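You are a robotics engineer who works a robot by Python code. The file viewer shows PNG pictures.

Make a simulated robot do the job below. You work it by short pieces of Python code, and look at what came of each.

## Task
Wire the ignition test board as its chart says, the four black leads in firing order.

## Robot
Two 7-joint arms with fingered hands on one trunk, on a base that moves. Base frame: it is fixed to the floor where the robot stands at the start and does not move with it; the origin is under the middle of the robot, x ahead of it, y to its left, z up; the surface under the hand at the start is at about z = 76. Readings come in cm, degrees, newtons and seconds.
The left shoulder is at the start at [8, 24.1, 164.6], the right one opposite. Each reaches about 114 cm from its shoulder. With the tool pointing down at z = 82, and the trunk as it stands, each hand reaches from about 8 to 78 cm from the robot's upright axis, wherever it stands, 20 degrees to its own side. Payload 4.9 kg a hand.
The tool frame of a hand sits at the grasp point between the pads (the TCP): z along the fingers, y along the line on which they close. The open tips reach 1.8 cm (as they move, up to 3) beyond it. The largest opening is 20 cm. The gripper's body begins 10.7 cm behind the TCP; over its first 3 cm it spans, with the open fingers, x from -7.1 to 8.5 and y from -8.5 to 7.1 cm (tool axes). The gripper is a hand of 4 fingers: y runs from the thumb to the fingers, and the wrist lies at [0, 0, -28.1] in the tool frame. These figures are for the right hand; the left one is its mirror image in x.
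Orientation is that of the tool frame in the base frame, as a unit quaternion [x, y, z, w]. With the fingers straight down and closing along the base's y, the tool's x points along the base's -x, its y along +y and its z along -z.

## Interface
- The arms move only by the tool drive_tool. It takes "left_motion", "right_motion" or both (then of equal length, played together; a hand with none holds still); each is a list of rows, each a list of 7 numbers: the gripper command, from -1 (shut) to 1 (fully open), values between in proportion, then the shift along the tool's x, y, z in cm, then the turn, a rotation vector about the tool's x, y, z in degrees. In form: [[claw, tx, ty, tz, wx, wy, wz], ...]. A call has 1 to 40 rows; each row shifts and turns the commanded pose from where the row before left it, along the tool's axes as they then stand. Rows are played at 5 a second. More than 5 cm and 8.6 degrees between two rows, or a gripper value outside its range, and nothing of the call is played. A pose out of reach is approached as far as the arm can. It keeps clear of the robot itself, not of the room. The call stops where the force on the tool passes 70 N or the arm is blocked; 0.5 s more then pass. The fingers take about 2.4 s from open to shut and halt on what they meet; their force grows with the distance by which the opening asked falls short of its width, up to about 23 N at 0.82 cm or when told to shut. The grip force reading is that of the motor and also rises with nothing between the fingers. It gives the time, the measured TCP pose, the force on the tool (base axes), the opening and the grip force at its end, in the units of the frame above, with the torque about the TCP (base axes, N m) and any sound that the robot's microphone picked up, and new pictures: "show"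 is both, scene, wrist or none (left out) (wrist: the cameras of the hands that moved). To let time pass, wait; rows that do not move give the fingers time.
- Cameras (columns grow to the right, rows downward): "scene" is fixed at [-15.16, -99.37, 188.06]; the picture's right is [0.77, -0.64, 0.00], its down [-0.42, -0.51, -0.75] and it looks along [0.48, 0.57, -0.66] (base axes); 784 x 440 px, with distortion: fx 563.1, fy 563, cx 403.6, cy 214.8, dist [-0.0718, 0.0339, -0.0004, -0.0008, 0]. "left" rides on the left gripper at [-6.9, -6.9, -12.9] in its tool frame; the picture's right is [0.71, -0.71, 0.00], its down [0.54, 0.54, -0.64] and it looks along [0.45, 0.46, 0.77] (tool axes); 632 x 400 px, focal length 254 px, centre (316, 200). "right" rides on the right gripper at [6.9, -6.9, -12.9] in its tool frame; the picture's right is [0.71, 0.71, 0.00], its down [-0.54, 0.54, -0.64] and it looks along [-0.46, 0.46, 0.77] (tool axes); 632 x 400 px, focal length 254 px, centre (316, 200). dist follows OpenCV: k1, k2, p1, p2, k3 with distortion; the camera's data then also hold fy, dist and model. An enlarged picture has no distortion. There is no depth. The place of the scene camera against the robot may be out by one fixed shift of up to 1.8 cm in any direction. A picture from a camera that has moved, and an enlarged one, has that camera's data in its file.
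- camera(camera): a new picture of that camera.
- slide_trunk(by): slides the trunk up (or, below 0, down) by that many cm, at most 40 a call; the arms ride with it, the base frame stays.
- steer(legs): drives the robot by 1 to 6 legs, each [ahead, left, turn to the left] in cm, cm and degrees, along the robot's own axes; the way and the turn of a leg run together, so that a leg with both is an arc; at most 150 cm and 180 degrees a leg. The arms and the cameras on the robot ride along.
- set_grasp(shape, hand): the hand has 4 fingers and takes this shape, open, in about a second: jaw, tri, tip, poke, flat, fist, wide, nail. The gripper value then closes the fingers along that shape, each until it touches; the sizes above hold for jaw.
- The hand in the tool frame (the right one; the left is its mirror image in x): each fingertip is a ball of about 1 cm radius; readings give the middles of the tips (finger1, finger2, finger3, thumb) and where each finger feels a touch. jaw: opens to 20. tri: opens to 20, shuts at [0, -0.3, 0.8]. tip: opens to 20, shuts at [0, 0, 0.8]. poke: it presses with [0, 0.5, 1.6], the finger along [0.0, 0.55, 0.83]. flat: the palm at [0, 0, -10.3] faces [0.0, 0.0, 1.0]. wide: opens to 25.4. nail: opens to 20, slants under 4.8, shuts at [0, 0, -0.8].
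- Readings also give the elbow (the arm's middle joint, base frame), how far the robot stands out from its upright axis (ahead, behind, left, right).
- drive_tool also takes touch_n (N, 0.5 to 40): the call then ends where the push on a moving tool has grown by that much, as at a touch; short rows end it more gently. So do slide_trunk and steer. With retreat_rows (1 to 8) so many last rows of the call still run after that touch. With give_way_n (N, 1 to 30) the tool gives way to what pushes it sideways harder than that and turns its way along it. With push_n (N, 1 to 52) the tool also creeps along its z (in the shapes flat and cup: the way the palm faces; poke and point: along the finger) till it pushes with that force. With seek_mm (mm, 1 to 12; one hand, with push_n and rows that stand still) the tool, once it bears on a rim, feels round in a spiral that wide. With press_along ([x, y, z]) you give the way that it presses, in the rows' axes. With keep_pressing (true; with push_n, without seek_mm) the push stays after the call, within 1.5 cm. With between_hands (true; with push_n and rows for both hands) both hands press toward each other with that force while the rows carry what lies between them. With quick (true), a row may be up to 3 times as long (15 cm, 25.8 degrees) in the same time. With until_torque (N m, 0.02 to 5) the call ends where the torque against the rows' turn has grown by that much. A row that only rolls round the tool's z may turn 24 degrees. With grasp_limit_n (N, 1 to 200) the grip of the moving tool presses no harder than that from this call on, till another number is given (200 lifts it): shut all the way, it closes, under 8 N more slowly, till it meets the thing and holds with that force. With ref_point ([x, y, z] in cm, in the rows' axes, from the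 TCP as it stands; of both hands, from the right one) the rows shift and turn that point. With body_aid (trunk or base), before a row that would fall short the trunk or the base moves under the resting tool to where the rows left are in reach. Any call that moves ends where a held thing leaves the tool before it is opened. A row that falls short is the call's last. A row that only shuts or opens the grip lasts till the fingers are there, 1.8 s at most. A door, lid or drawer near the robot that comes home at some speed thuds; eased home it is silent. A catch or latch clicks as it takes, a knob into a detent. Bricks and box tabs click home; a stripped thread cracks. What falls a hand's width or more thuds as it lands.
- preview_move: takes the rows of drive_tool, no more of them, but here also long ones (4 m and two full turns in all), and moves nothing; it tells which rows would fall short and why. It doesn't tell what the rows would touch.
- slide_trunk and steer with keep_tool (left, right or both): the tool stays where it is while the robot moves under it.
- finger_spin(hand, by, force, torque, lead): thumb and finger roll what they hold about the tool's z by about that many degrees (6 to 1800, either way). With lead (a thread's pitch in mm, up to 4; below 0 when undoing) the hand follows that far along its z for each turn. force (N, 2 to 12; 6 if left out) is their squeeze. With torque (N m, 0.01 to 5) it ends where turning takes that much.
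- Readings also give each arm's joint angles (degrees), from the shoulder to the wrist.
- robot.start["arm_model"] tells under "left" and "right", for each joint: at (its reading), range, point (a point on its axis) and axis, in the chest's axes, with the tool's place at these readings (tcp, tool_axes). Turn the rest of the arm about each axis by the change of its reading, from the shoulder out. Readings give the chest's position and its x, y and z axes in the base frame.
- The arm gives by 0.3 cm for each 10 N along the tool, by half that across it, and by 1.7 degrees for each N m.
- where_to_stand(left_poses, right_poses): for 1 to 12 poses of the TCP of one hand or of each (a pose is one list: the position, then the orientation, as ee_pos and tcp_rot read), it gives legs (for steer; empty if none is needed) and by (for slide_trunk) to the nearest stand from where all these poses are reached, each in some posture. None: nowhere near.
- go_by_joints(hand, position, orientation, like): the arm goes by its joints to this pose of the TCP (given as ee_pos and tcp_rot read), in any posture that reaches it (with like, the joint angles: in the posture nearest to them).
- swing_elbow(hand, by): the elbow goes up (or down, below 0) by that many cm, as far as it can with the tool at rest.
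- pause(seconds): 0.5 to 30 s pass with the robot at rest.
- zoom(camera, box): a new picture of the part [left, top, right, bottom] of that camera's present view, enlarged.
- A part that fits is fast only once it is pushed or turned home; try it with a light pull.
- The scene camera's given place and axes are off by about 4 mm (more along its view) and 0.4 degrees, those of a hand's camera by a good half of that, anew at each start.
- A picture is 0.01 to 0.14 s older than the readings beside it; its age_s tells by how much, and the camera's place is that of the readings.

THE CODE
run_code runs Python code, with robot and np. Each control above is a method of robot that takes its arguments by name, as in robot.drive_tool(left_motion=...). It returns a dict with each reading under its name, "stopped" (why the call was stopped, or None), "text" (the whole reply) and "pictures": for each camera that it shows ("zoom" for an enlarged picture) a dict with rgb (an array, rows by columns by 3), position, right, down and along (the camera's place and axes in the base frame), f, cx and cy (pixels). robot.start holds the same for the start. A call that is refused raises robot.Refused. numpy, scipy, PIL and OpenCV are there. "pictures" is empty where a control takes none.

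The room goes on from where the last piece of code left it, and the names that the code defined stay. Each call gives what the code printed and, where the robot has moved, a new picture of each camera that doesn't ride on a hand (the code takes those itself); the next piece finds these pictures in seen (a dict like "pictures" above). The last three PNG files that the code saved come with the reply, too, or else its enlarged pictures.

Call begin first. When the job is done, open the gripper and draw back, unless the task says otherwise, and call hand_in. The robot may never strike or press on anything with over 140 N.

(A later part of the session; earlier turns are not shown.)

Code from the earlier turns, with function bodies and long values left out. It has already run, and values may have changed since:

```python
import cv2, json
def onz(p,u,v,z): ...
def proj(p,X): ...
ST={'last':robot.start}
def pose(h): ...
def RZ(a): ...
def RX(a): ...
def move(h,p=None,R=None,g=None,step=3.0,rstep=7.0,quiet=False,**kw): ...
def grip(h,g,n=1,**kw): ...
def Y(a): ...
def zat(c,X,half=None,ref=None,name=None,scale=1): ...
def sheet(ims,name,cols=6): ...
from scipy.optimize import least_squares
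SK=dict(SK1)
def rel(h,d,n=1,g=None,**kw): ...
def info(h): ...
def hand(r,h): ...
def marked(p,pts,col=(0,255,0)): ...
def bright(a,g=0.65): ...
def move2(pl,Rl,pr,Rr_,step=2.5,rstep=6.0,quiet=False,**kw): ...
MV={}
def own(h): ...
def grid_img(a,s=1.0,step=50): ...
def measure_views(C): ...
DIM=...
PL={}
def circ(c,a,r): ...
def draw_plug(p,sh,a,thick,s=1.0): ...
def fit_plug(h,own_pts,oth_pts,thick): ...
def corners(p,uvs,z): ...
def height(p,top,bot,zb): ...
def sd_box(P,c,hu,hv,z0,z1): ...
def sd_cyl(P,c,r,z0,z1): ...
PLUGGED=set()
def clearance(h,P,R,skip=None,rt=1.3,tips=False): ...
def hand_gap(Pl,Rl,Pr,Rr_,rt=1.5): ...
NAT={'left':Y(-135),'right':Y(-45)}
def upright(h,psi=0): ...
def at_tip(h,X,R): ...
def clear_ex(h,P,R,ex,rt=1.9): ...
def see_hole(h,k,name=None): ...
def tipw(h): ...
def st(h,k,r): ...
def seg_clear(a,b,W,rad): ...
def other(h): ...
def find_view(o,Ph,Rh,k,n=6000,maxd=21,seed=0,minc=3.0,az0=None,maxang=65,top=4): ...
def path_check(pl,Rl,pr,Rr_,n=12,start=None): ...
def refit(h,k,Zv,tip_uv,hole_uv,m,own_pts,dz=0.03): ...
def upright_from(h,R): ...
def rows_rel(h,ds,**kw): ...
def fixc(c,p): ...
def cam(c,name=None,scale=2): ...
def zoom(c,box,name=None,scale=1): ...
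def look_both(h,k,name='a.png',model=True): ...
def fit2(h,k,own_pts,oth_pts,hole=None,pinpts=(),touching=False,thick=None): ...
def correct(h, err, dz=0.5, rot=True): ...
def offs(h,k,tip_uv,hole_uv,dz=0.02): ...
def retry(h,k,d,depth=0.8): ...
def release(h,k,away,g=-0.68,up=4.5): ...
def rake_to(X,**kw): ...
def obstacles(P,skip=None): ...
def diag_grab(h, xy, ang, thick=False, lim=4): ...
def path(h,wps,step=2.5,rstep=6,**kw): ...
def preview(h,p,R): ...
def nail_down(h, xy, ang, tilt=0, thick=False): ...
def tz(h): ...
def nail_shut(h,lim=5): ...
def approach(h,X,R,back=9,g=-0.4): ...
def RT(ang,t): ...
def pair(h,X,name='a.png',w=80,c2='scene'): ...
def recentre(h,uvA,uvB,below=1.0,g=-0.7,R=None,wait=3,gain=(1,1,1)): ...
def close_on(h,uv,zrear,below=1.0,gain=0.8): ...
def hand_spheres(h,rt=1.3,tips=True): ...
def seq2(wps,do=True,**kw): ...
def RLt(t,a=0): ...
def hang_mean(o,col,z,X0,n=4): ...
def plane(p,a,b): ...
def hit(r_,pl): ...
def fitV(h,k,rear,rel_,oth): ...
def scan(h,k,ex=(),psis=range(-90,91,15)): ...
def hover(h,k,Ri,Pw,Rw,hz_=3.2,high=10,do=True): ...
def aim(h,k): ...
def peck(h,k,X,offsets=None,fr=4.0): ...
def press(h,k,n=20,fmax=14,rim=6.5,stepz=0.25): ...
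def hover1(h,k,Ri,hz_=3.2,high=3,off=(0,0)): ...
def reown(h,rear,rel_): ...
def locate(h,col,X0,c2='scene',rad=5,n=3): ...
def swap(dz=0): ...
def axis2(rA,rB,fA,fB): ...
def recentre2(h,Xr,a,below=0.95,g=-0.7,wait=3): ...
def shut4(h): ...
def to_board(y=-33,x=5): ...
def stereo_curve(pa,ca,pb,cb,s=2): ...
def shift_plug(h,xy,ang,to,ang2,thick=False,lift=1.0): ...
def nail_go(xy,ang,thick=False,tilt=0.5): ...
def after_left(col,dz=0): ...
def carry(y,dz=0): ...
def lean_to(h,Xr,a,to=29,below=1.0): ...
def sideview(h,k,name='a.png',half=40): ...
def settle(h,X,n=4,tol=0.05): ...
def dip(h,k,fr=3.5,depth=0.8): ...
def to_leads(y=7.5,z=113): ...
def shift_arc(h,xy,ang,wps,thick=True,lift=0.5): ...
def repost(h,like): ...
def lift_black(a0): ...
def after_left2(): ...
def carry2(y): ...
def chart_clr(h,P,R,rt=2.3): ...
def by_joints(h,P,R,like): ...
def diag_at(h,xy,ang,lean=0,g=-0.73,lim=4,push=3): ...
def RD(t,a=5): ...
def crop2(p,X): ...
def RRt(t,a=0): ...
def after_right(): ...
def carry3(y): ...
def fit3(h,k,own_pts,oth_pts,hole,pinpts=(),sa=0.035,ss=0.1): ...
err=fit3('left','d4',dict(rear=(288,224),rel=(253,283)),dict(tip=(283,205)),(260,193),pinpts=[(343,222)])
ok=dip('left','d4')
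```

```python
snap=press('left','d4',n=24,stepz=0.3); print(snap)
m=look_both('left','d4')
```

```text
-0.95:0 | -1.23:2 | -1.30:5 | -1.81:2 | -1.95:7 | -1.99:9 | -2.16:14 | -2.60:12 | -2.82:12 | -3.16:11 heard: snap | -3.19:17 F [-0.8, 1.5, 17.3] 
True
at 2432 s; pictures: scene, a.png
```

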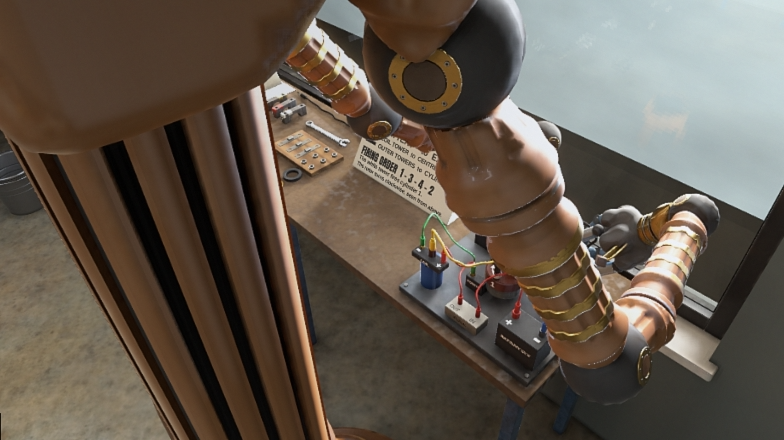

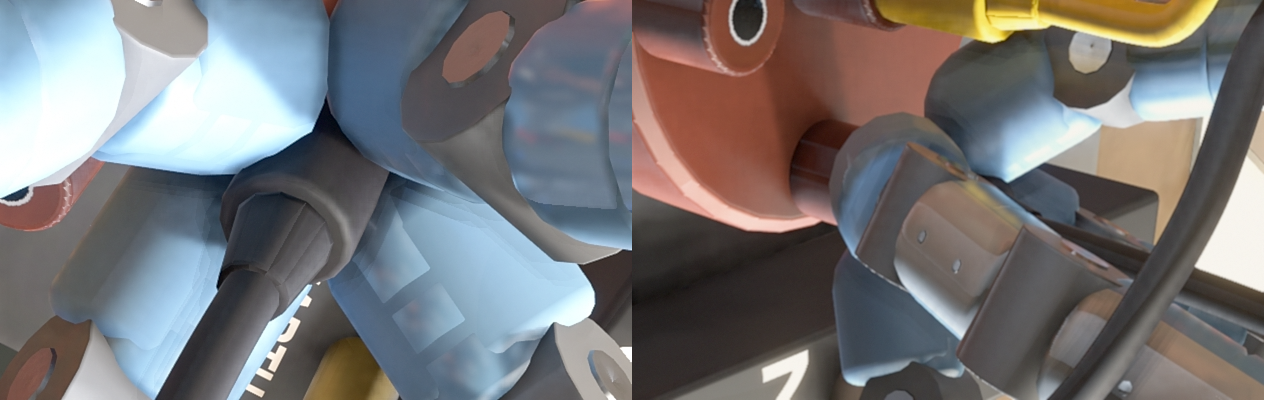

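```python
h='left'
F=ST['last'][h+'_wrist_force']
r=rows_rel(h,[[0,0,max(0,F[2]-3)*0.03/2]]*2+[[0,0,0]])
r=grip(h,-0.73,6)
for i in range(2):
    if not r.get(h+'_touch'): break
    r=grip(h,-0.73,4)
hand(r,h); P,R=pose(h); print(P,R.apply([0,0,1]),R.apply([1,0,0]),R.apply([0,1,0]))
a=cam('left'); b=cam('right')
print(type(a))
sheet([a['rgb'],b['rgb']],'a.png',2)
```

```text
left t 2436.5 pos [68.28, -43.18, 90.57] F [1.6, -0.7, -0.7] w 2.81 gf 0.1 
   tips [[-2.38, -0.02, 0.94], [-0.02, 2.43, 0.78], [2.42, 0.08, 0.81], [-0.01, -2.28, 0.79]] 
   touch None  
[ 68.28 -43.18  90.57] [-0.28 -0.14 -0.95] [ 0.91 -0.36 -0.21] [-0.31 -0.92  0.23]
<class 'dict'>
at 2437 s; pictures: scene, a.png
```

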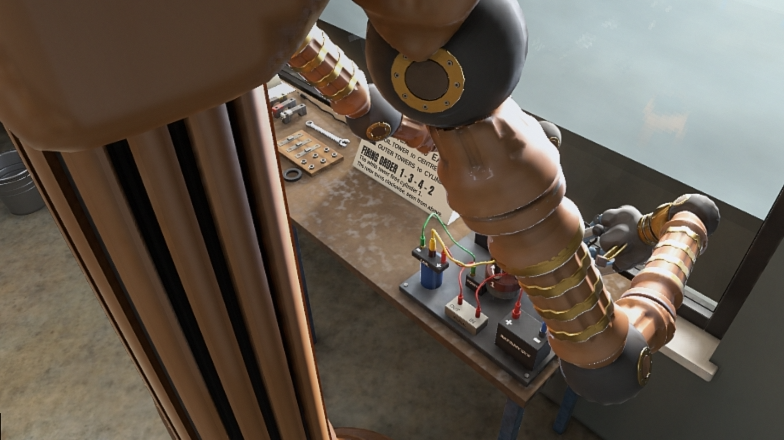

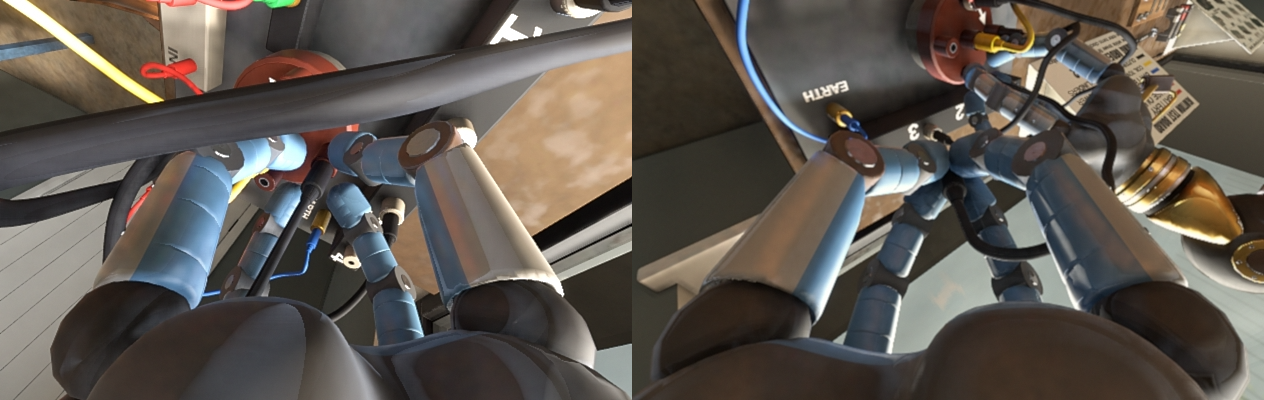

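```python
PLUGGED.add('d4')
P,R=pose('left')
r=rel('left',R.apply([0,0,-1])*3+np.array([0,0,3.0]),7,touch_n=6); print(r['stopped']); hand(r,'left')
a=cam('left'); b=cam('right')
sheet([a['rgb'],b['rgb']],'a.png',2)
```

```text
None
left t 2439.4 pos [68.95, -42.71, 96.19] F [0.1, -0.6, -0.8] w 2.82 gf 0.0 
   tips [[-2.31, 0.03, 0.83], [-0.02, 2.43, 0.78], [2.42, 0.08, 0.81], [-0.01, -2.28, 0.79]] 
   touch None
at 2439 s; pictures: scene, a.png
```

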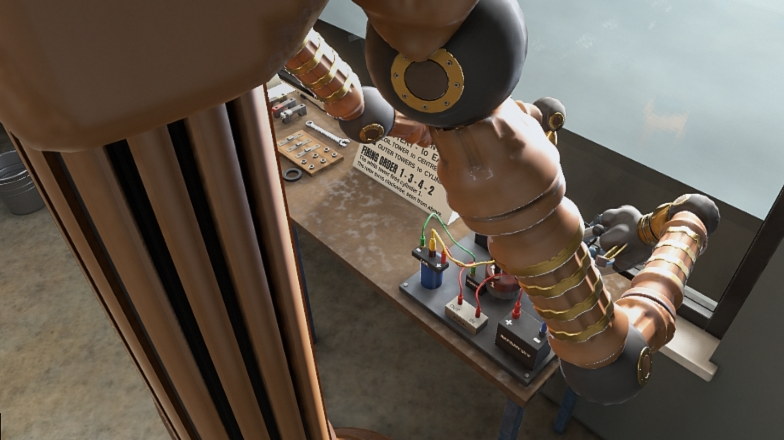

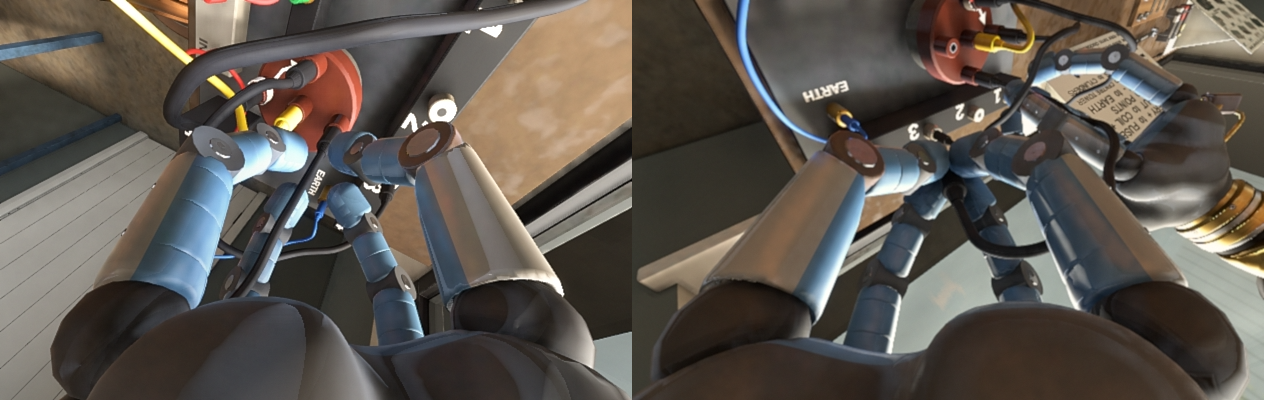

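```python
P,R=pose('left')
r=rel('left',[0.6,0.8,3.0],4,touch_n=6); print(r['stopped'])
r=grip('left',-0.45,6); hand(r,'left')
a=cam('left'); b=cam('right')
sheet([a['rgb'],b['rgb']],'a.png',2)
```

```text
None
left t 2443.3 pos [69.61, -42.07, 99.19] F [-0.2, -0.1, -0.6] w 5.57 gf 0.0 
   tips [[-3.74, 0.02, 0.78], [-0.04, 3.77, 0.85], [3.71, -0.01, 0.87], [0.08, -3.7, 0.75]] 
   touch None
at 2443 s; pictures: scene, a.png
```

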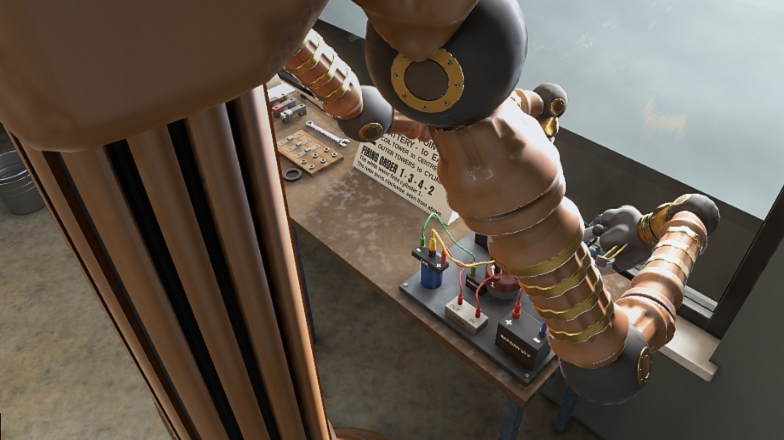

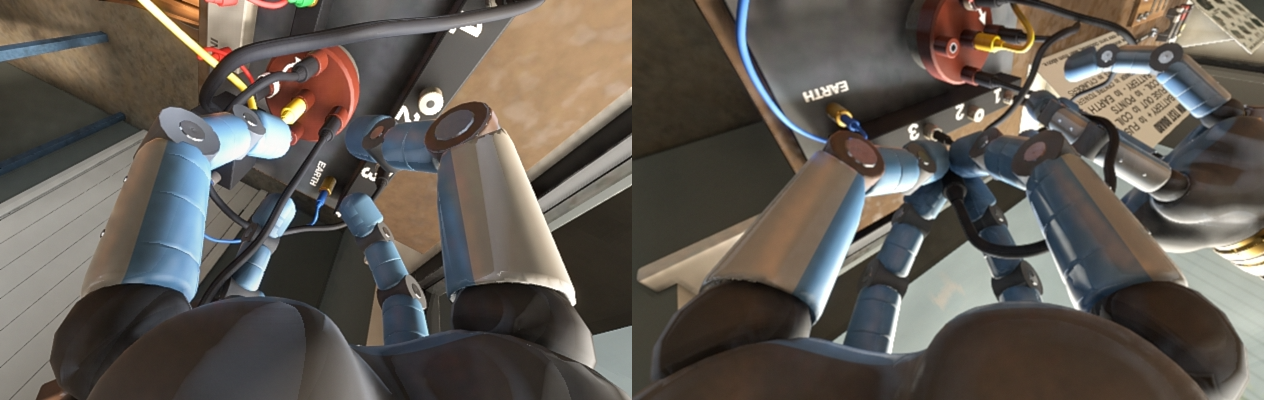

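```python
r=rel('left',[2.0,1.5,6.5],7,touch_n=6); print(r['stopped']); hand(r,'left'); info('left')
a=cam('left'); b=cam('right')
sheet([a['rgb'],b['rgb']],'a.png',2)
```

```text
None
left t 2446.6 pos [71.46, -40.55, 105.69] F [0.1, -0.5, 0.1] w 5.56 gf 0.0 
   tips [[-3.74, 0.02, 0.78], [0.01, 3.72, 0.79], [3.71, -0.01, 0.87], [0.08, -3.7, 0.75]] 
   touch None  
left [71.46, -40.55, 105.69] [3.6, 30.8, -26.4, 68.7, 27.4, -108.3, -85.6] elbow [40.1, -22.23, 131.9]
at 2447 s; pictures: scene, a.png
```

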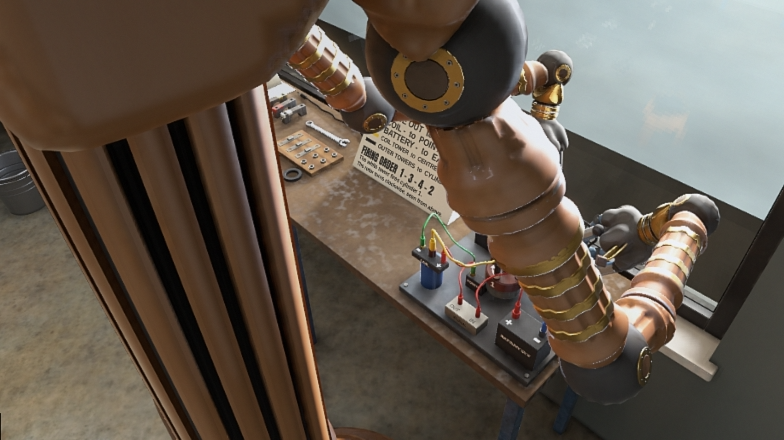

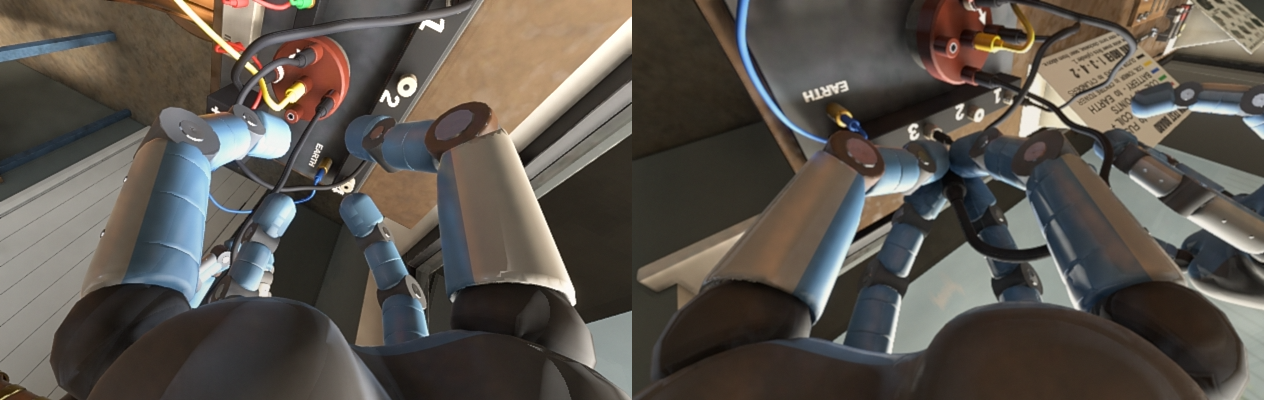

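```python
print(PL['right'])
Rv=RX(-34)*Y(-135)
r=move('left',np.array([75.5,-38,108.5]),pose('left')[1],step=1.5,touch_n=6); print(r['stopped'])
r=move('left',SK['c4']+[1,19,22],Rv,step=1.5,touch_n=6); print(r['stopped']); info('left')
a=cam('left'); b=cam('right')
sheet([a['rgb'],b['rgb']],'a.png',2)
```

```text
{'sh': array([ 0.03, -0.05,  1.85]), 'a': array([ 0.1 ,  0.13, -0.99]), 'tip': array([-0.26, -0.4 ,  4.66]), 'thick': True}
left t=2449.3 pos [75.8, -37.96, 108.57] F [0.1, 0.5, -1.1] w 5.56 gf 0.1 stop: None
   err [0.3  0.04 0.07] 0.1 deg
None
left t=2451.8 pos [77.23, -36.77, 106.83] F [0.3, -0.6, 0.0] w 5.57 gf 0.2 stop: None
   err [-0.27  0.02 -0.09] 0.5 deg
None
left [77.23, -36.77, 106.83] [4.6, 23.6, -5.2, 73.9, 36.1, -95.7, -40.1] elbow [35.27, -20.47, 129.19]
at 2452 s; pictures: scene, a.png
```

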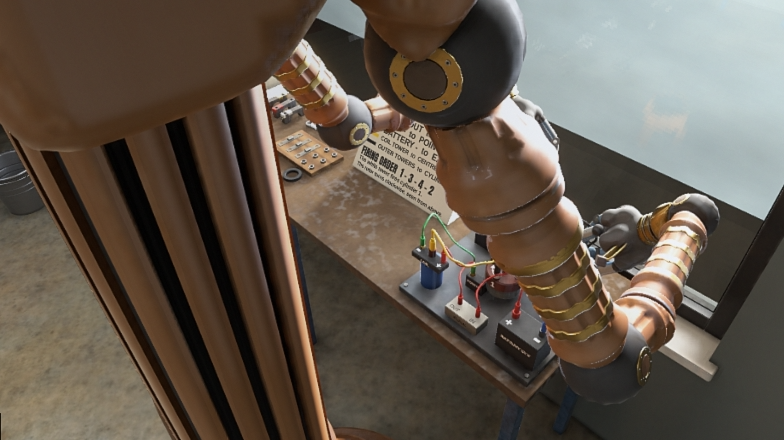

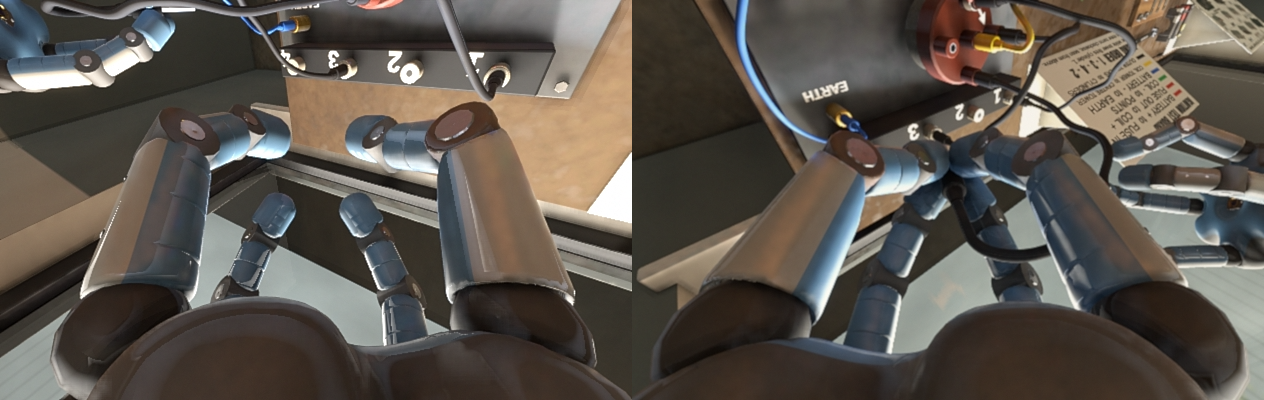

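```python
scan('right','c4',psis=range(-60,91,15))
z=zat('left',SK['c4']+[0,0,2],half=90); z2=zat('left',pose('right')[0],half=110)
sheet([grid_img(z['rgb']),grid_img(z2['rgb'])],'a.png',2)
print(NAT['right'].as_matrix(), pose('right')[1].as_matrix())
print(SK['c3'],SK['earth'],SK['c4'])
```

```text
-60 plug_earth 1.8 plug_c3 2.1 | -45 plug_earth 1.0 plug_c3 1.9 | -30 plug_earth 0.6 bar 2.4 | -15 plug_earth 0.6 bar 2.4 | 0 plug_earth 1.2 bar 2.4 | 15 plug_earth 2.0 bar 2.4 | 30 plug_earth 2.2 bar 2.4 | 45 plug_earth 1.7 plug_c3 2.3 | 60 plug_earth 1.4 plug_c3 2.0 | 75 plug_earth 1.5 bar 2.4 | 90 plug_earth 1.9 bar 2.4 | 
[[-0.71  0.71  0.  ]
 [ 0.71  0.71  0.  ]
 [ 0.    0.   -1.  ]] [[-0.71  0.71 -0.  ]
 [ 0.54  0.55  0.64]
 [ 0.45  0.45 -0.77]]
[ 75.83 -47.16  84.9 ] [ 71.69 -58.13  81.32] [ 76.5  -55.79  84.92]
at 2452 s; pictures: a.png
```

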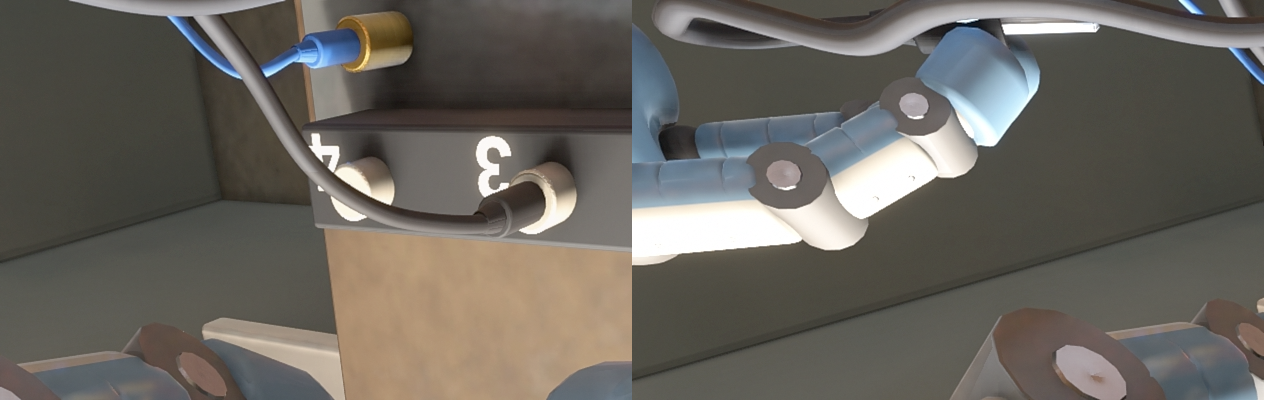

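```python
p=cam('left'); print(p['position'])
```

```text
[ 67.69 -29.6  117.79]
at 2452 s; pictures: none, as the robot has not moved
```

```python
print(onz(z,218,200,0), onz(z,320,207,0), onz(z,0,262,0))
print(onz(p,290,155,76),onz(p,590,205,76))
```

```text
[ 103.62 -151.05   -0.  ] [ 102.  -128.8    0. ] [ 123.95 -219.89    0.  ]
[ 98.48 -64.95  76.  ] [ 90.02 -13.26  76.  ]
at 2452 s; pictures: none, as the robot has not moved
```

```python
Rv=RZ(-6)*RX(-34)*Y(-155); Pv=np.array([80.5,-38.5,105.5])
print(Pv+Rv.apply([-6.9,-6.9,-12.9]),Pv+Rv.apply([0,0,-28.1]),path_check(Pv,Rv,None,None))
grip('left',-0.7,3)
r=move('left',Pv,Rv,step=1.2,rstep=4,touch_n=6); info('left')
z=zat('left',SK['c4']+[0,0,2],half=90); a=cam('left')
sheet([a['rgb'],grid_img(z['rgb'])],'a.png',2)
```

```text
[ 72.42 -27.62 114.33] [ 82.14 -22.87 128.8 ] {'gap': 18.2, 'left': (14.6, 'plug_d4'), 'right': (12.4, 'plug_bat-'), 'maxd': np.float64(24.4)}
left t=2455.8 pos [80.68, -38.63, 105.41] F [-0.6, 0.2, 0.1] w 2.94 gf 0.1 stop: None
   err [ 0.18 -0.13 -0.09] 0.6 deg
left [80.68, -38.63, 105.41] [4.8, 30.7, -9.2, 61.1, 38.8, -91.7, -66.2] elbow [40.12, -20.76, 132.0]
at 2456 s; pictures: scene, a.png
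```

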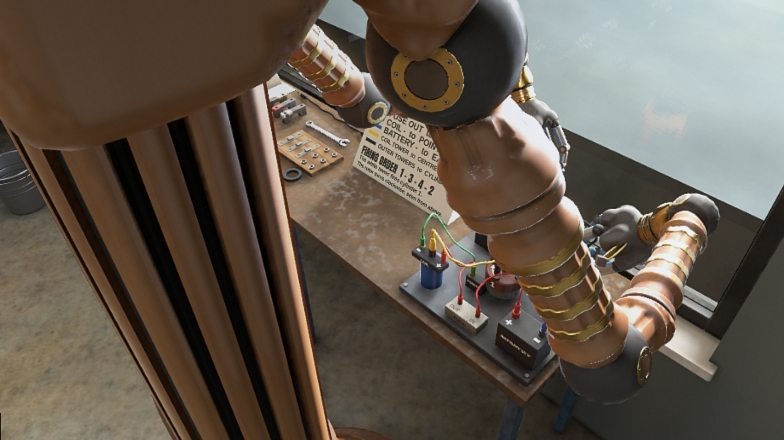

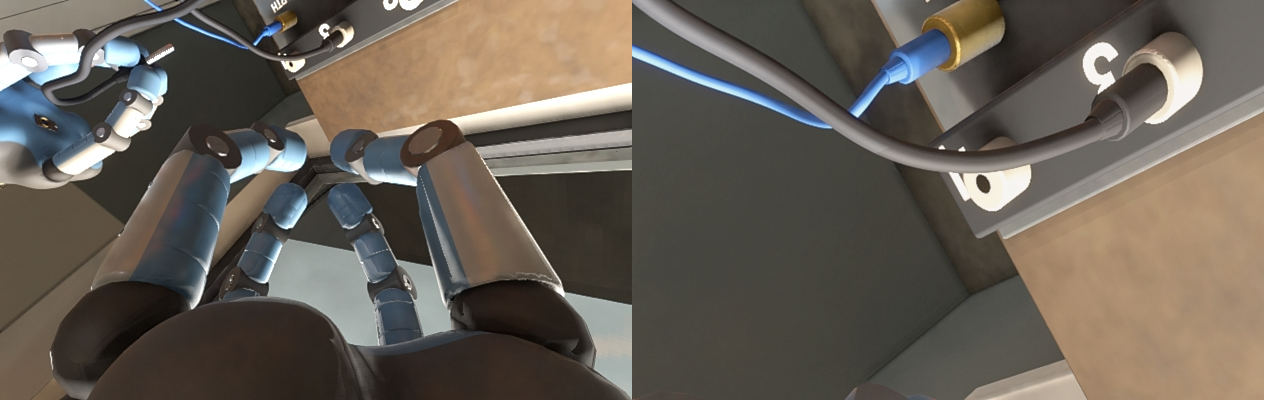

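```python
Ri=upright('right',20); Pi=at_tip('right',SK['c4']+[0,0,11],Ri)
print(Pi,Ri.apply([0,0,1]),path_check(None,None,Pi,Ri))
r=move('right',Pi,Ri,step=1.0,rstep=4,touch_n=6); info('right')
a=cam('left'); b=cam('right')
sheet([a['rgb'],b['rgb']],'a.png',2)
```

```text
[ 76.61 -56.06 100.6 ] [-0.04  0.16 -0.99] {'gap': 8.9, 'left': (15.0, 'plug_d4'), 'right': (11.2, 'plug_c3'), 'maxd': np.float64(23.5)}
right t=2459.8 pos [76.61, -56.16, 100.52] F [0.4, -0.2, 0.4] w 1.23 gf 19.8 stop: None
   err [-0.   -0.1  -0.08] 0.2 deg
right [76.61, -56.16, 100.52] [29.5, 43.3, -76.7, 68.7, 51.0, -79.7, -30.5] elbow [42.61, -82.29, 136.35]
at 2460 s; pictures: scene, a.png
```

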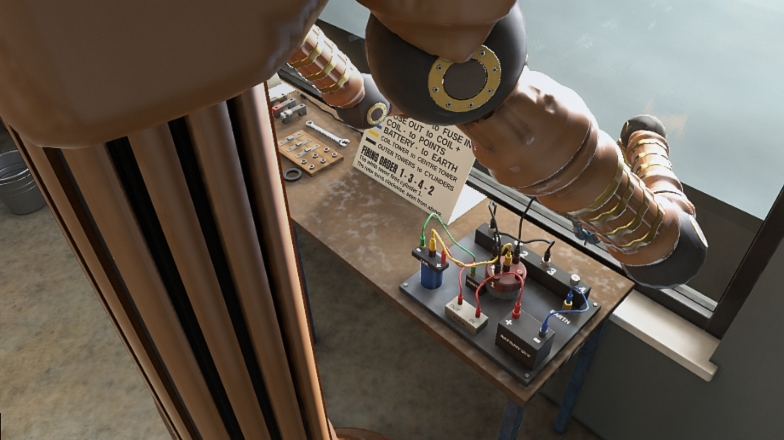

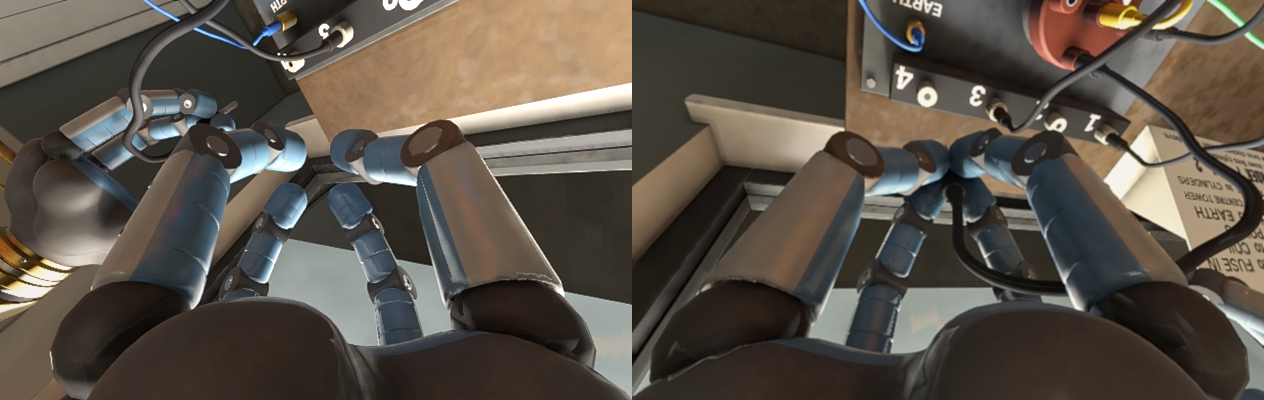

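```python
Pi=at_tip('right',SK['c4']+[0,0,3.0],Ri)
r=move('right',Pi,Ri,step=1.0,rstep=4,touch_n=5); info('right')
X,s=aim('right','c4')
a=cam('left'); b=cam('right')
sheet([a['rgb'],b['rgb']],'b.png',2)
```

```text
right t=2464.2 pos [76.69, -56.03, 92.48] F [0.4, -0.1, 0.5] w 1.23 gf 20.0 stop: None
   err [ 0.08  0.03 -0.12] 0.1 deg
right [76.69, -56.03, 92.48] [23.3, 41.9, -75.8, 55.0, 51.7, -70.0, -35.6] elbow [43.07, -78.52, 135.67]
hole c4 [ 76.56 -55.85  84.92] off [ 0.07 -0.06  0.  ] score 84 tip [ 76.55 -55.78  87.95]
at 2465 s; pictures: scene, a.png, b.png
```

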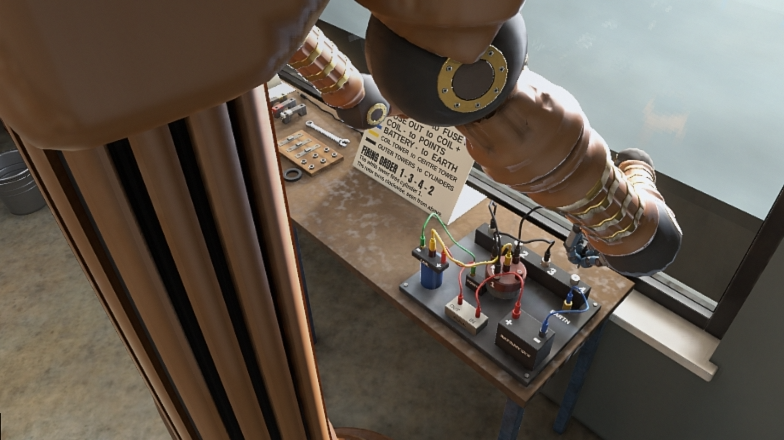

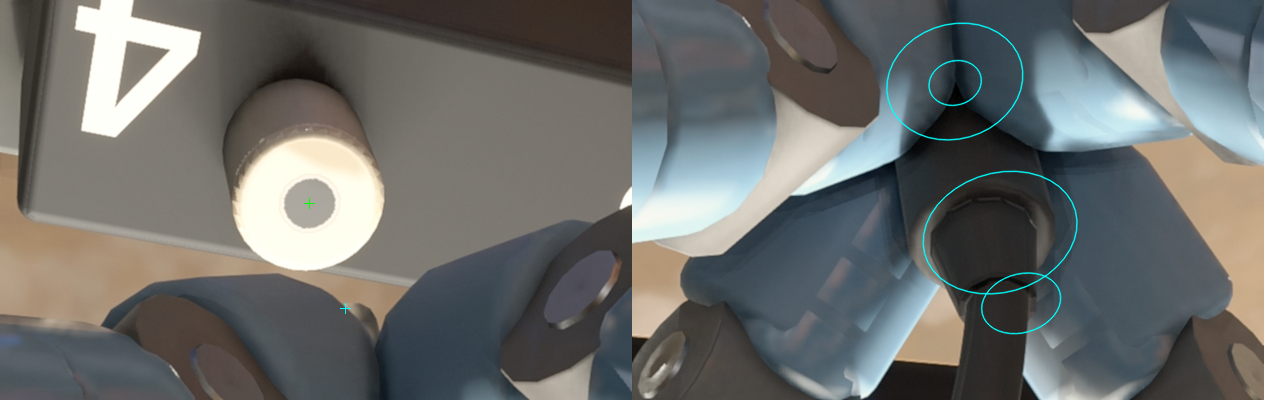

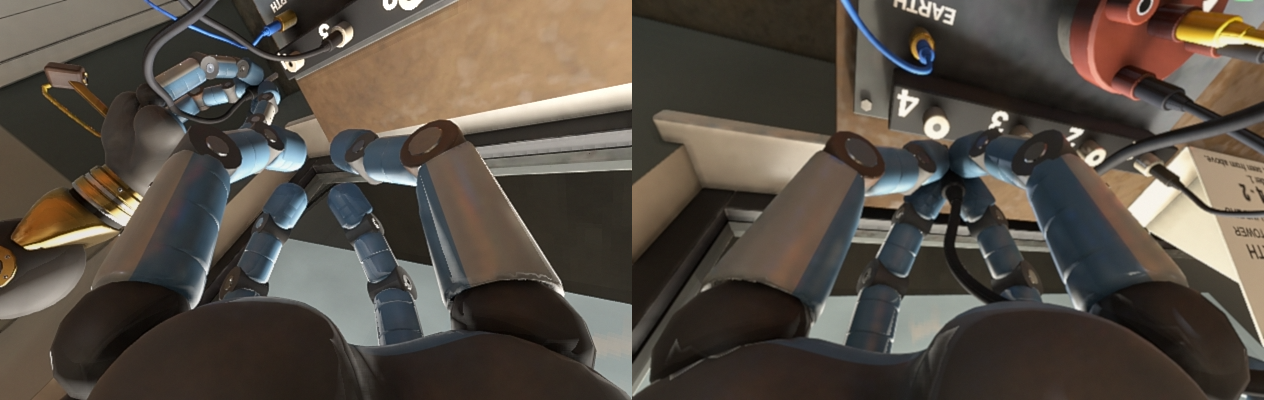

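```python
SK['c4']=SK['c4']+np.array([0.05,-0.04,0])
r=rel('right',[0,0,-2.0],4,touch_n=4); grip('right',-1,2)
m=look_both('right','c4'); hand(ST['last'],'right'); print(tipw('right')-SK['c4'])
big=cv2.resize(m['q']['rgb'][100:300,160:476],None,fx=4,fy=4,interpolation=cv2.INTER_CUBIC)
from PIL import Image
Image.fromarray(big).save('b.png')
```

```text
right t 2467.3 pos [76.7, -55.98, 90.59] F [-0.1, -0.2, -0.2] w 1.23 gf 20.2 
   tips [[1.48, -0.15, 0.7], [0.07, 1.52, 0.61], [-1.26, 0.0, 0.84], [0.0, -1.35, 0.69]] 
   touch [[0.8, 0.04, 0.67], [0.06, 0.83, 0.63], [-0.69, 0.16, 0.79], [0.01, -0.72, 0.68]]  
[0.04 0.11 0.99]
at 2467 s; pictures: scene, a.png, b.png
```

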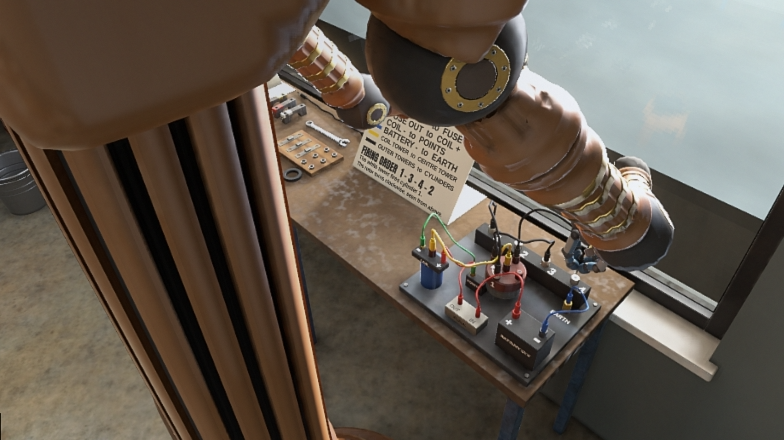

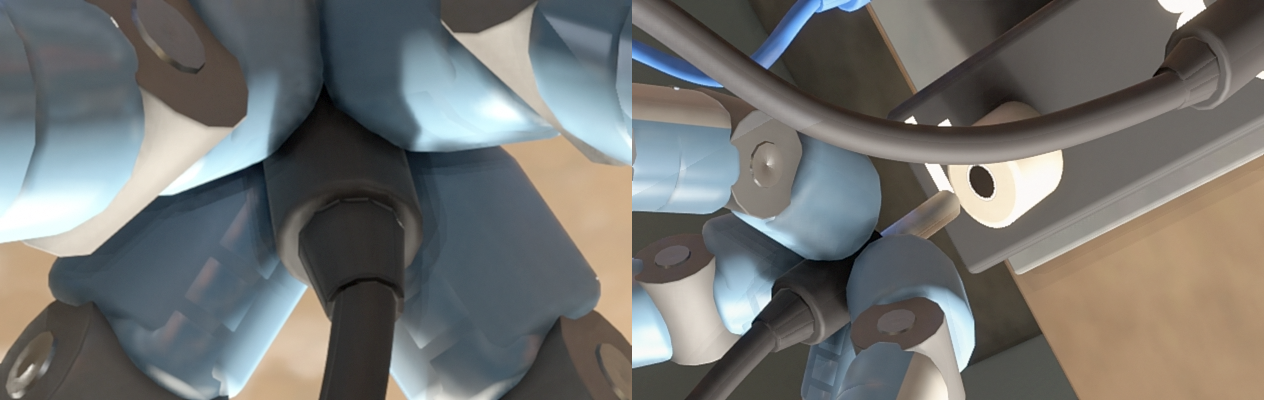

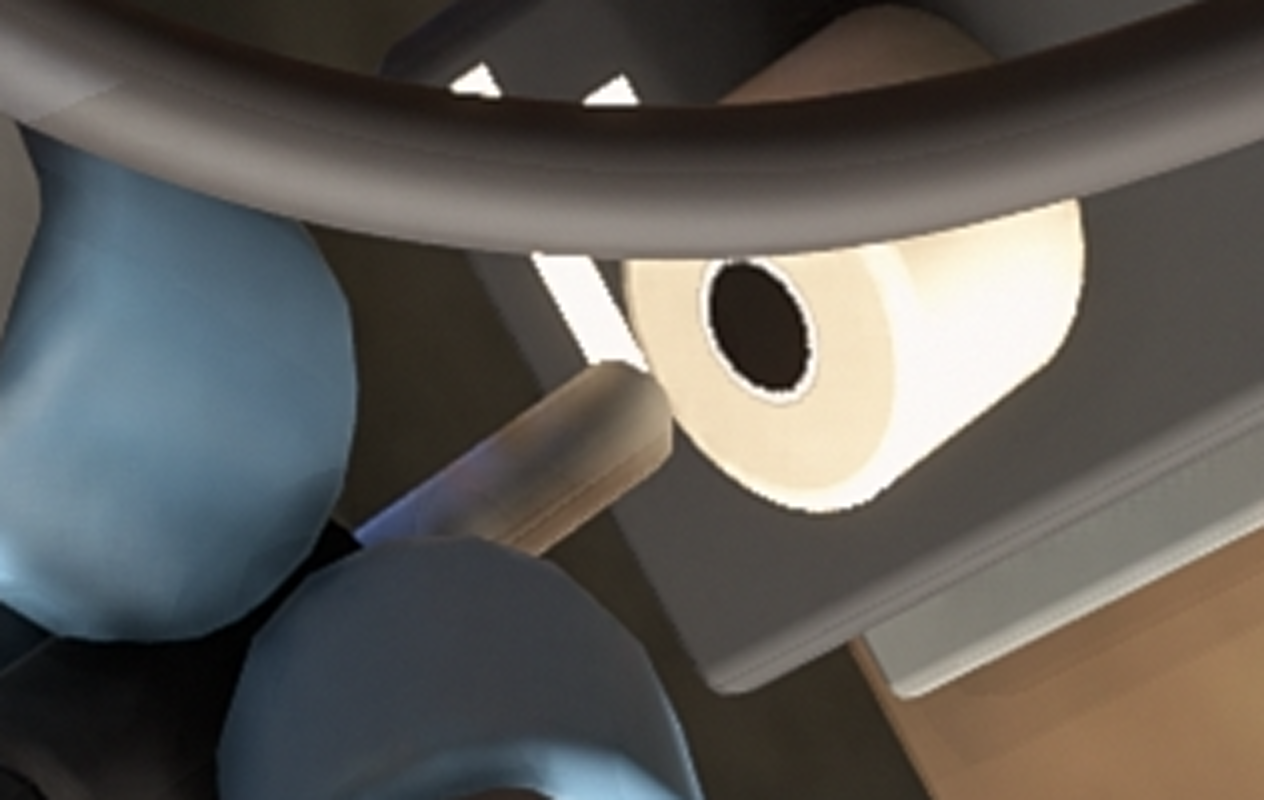

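```python
err=fit2('right','c4',dict(rear=(348,243),rel=(365,301)),dict(tip=(318.7,200),rear=(165,317),rel=(133,337)),hole=(350,181.7),pinpts=[(285,222)])
correct('right',err,dz=0.3); grip('right',-1,3)
m=look_both('right','c4'); print(tipw('right')-SK['c4'])
big=cv2.resize(m['q']['rgb'][100:300,160:476],None,fx=4,fy=4,interpolation=cv2.INTER_CUBIC)
Image.fromarray(big).save('b.png')
```

```text
right sh [-0.01 -0.16  1.78] tilt in hand 7.5 world axis [ 0.02 -0.03  1.  ] tip-hole [-0.08 -0.05  1.14] dq [0.07 0.01 0.03] dh [-0.07 -0.1   0.1 ] maxres 2.2 finger clr [ 0.04  0.2  -0.29 -0.19]
[0.07 0.24 0.2 ]
at 2469 s; pictures: scene, a.png, b.png
```

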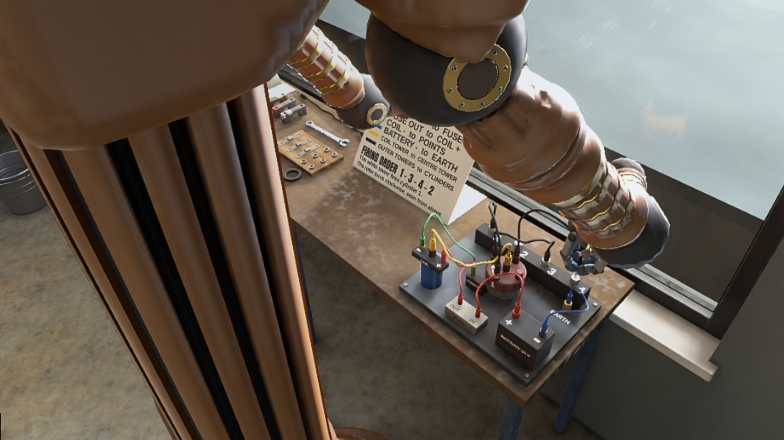

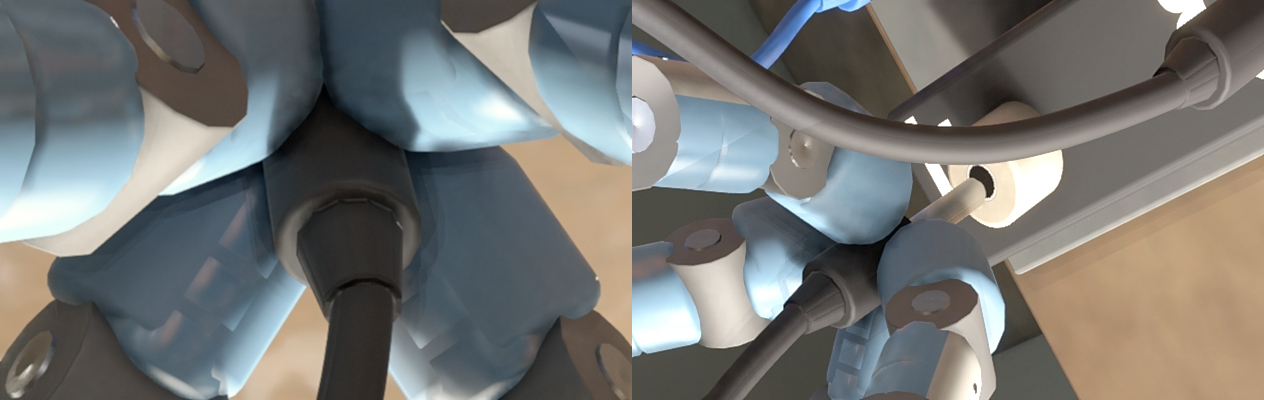

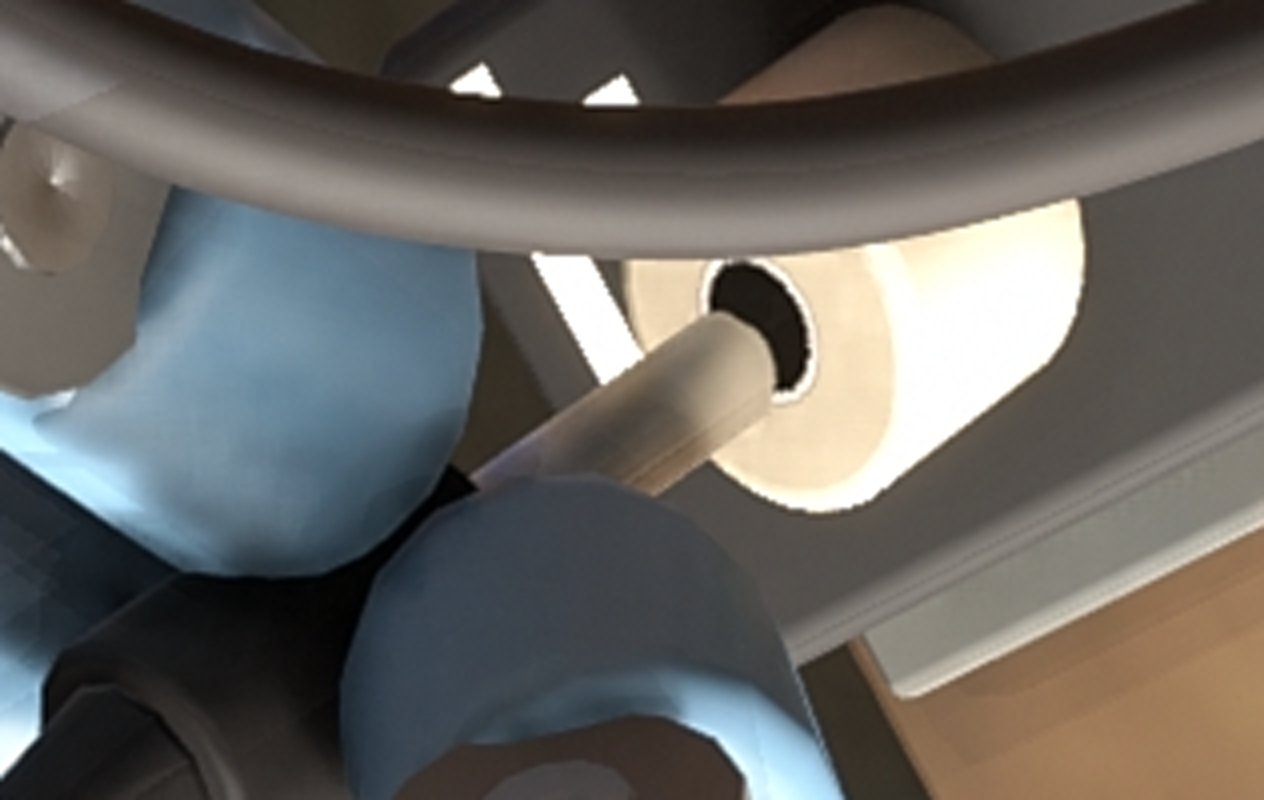

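```python
rel('right',[-0.03,-0.08,0],1)
ok=dip('right','c4'); print(ok)
if ok:
    snap=press('right','c4',n=24,stepz=0.3); print(snap)
m=look_both('right','c4'); hand(ST['last'],'right')
```

```text
dip [ 0.01  0.04 -0.28] F [0.7, -1.2, 1.2]
False
right t 2475.5 pos [76.66, -55.9, 89.27] F [0.7, -1.2, 1.2] w 1.23 gf 19.8 
   tips [[1.48, -0.15, 0.7], [0.07, 1.52, 0.61], [-1.26, 0.0, 0.84], [0.0, -1.35, 0.69]] 
   touch [[0.8, 0.06, 0.75], [0.13, 0.76, 0.63], [-0.53, -0.03, 0.83], [0.07, -0.7, 0.73]]
at 2476 s; pictures: scene, a.png
```

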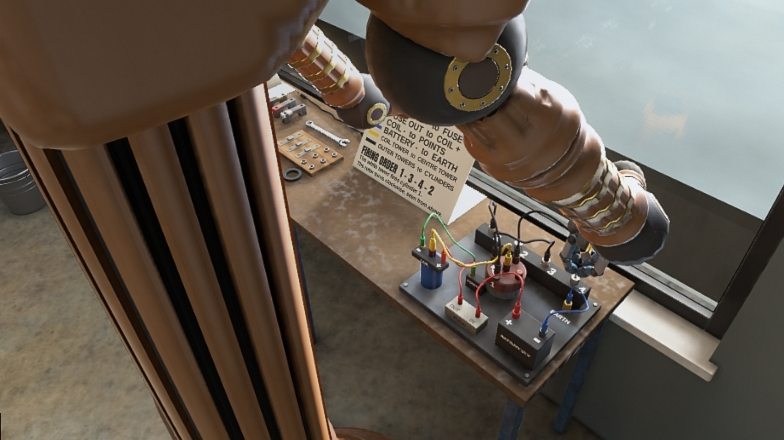

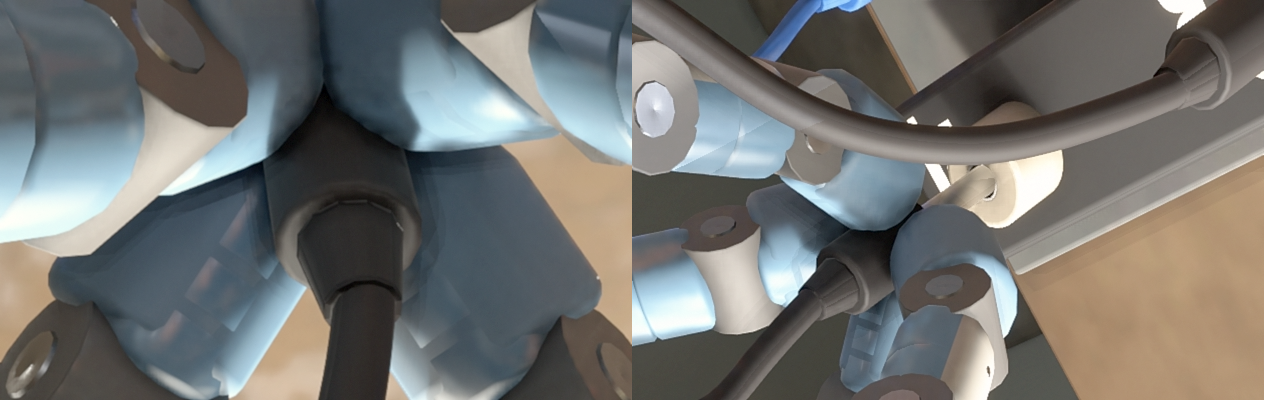

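```python
rel('right',[0.04,-0.08,0],1)
snap=press('right','c4',n=24,stepz=0.3,rim=9); print(snap)
m=look_both('right','c4'); hand(ST['last'],'right')
```

```text
-0.64:0 | -0.91:-0 | -1.14:1 | -1.37:4 | -1.65:4 | -1.94:6 | -2.03:9 | -2.20:15 | -2.53:13 | -2.89:13 | -3.14:14 heard: snap F [-2.9, -1.0, 14.5] 
True
right t 2491.8 pos [76.78, -56.08, 86.41] F [-2.9, -1.0, 14.5] w 1.28 gf 20.3 
   tips [[1.48, -0.15, 0.7], [0.07, 1.52, 0.61], [-1.2, -0.09, 0.69], [-0.06, -1.26, 0.56]] 
   touch [[0.79, 0.05, 0.72], [0.12, 0.8, 0.66], [-0.58, -0.01, 0.83], [0.06, -0.72, 0.6]]  ['heard: snap']
at 2492 s; pictures: scene, a.png
```

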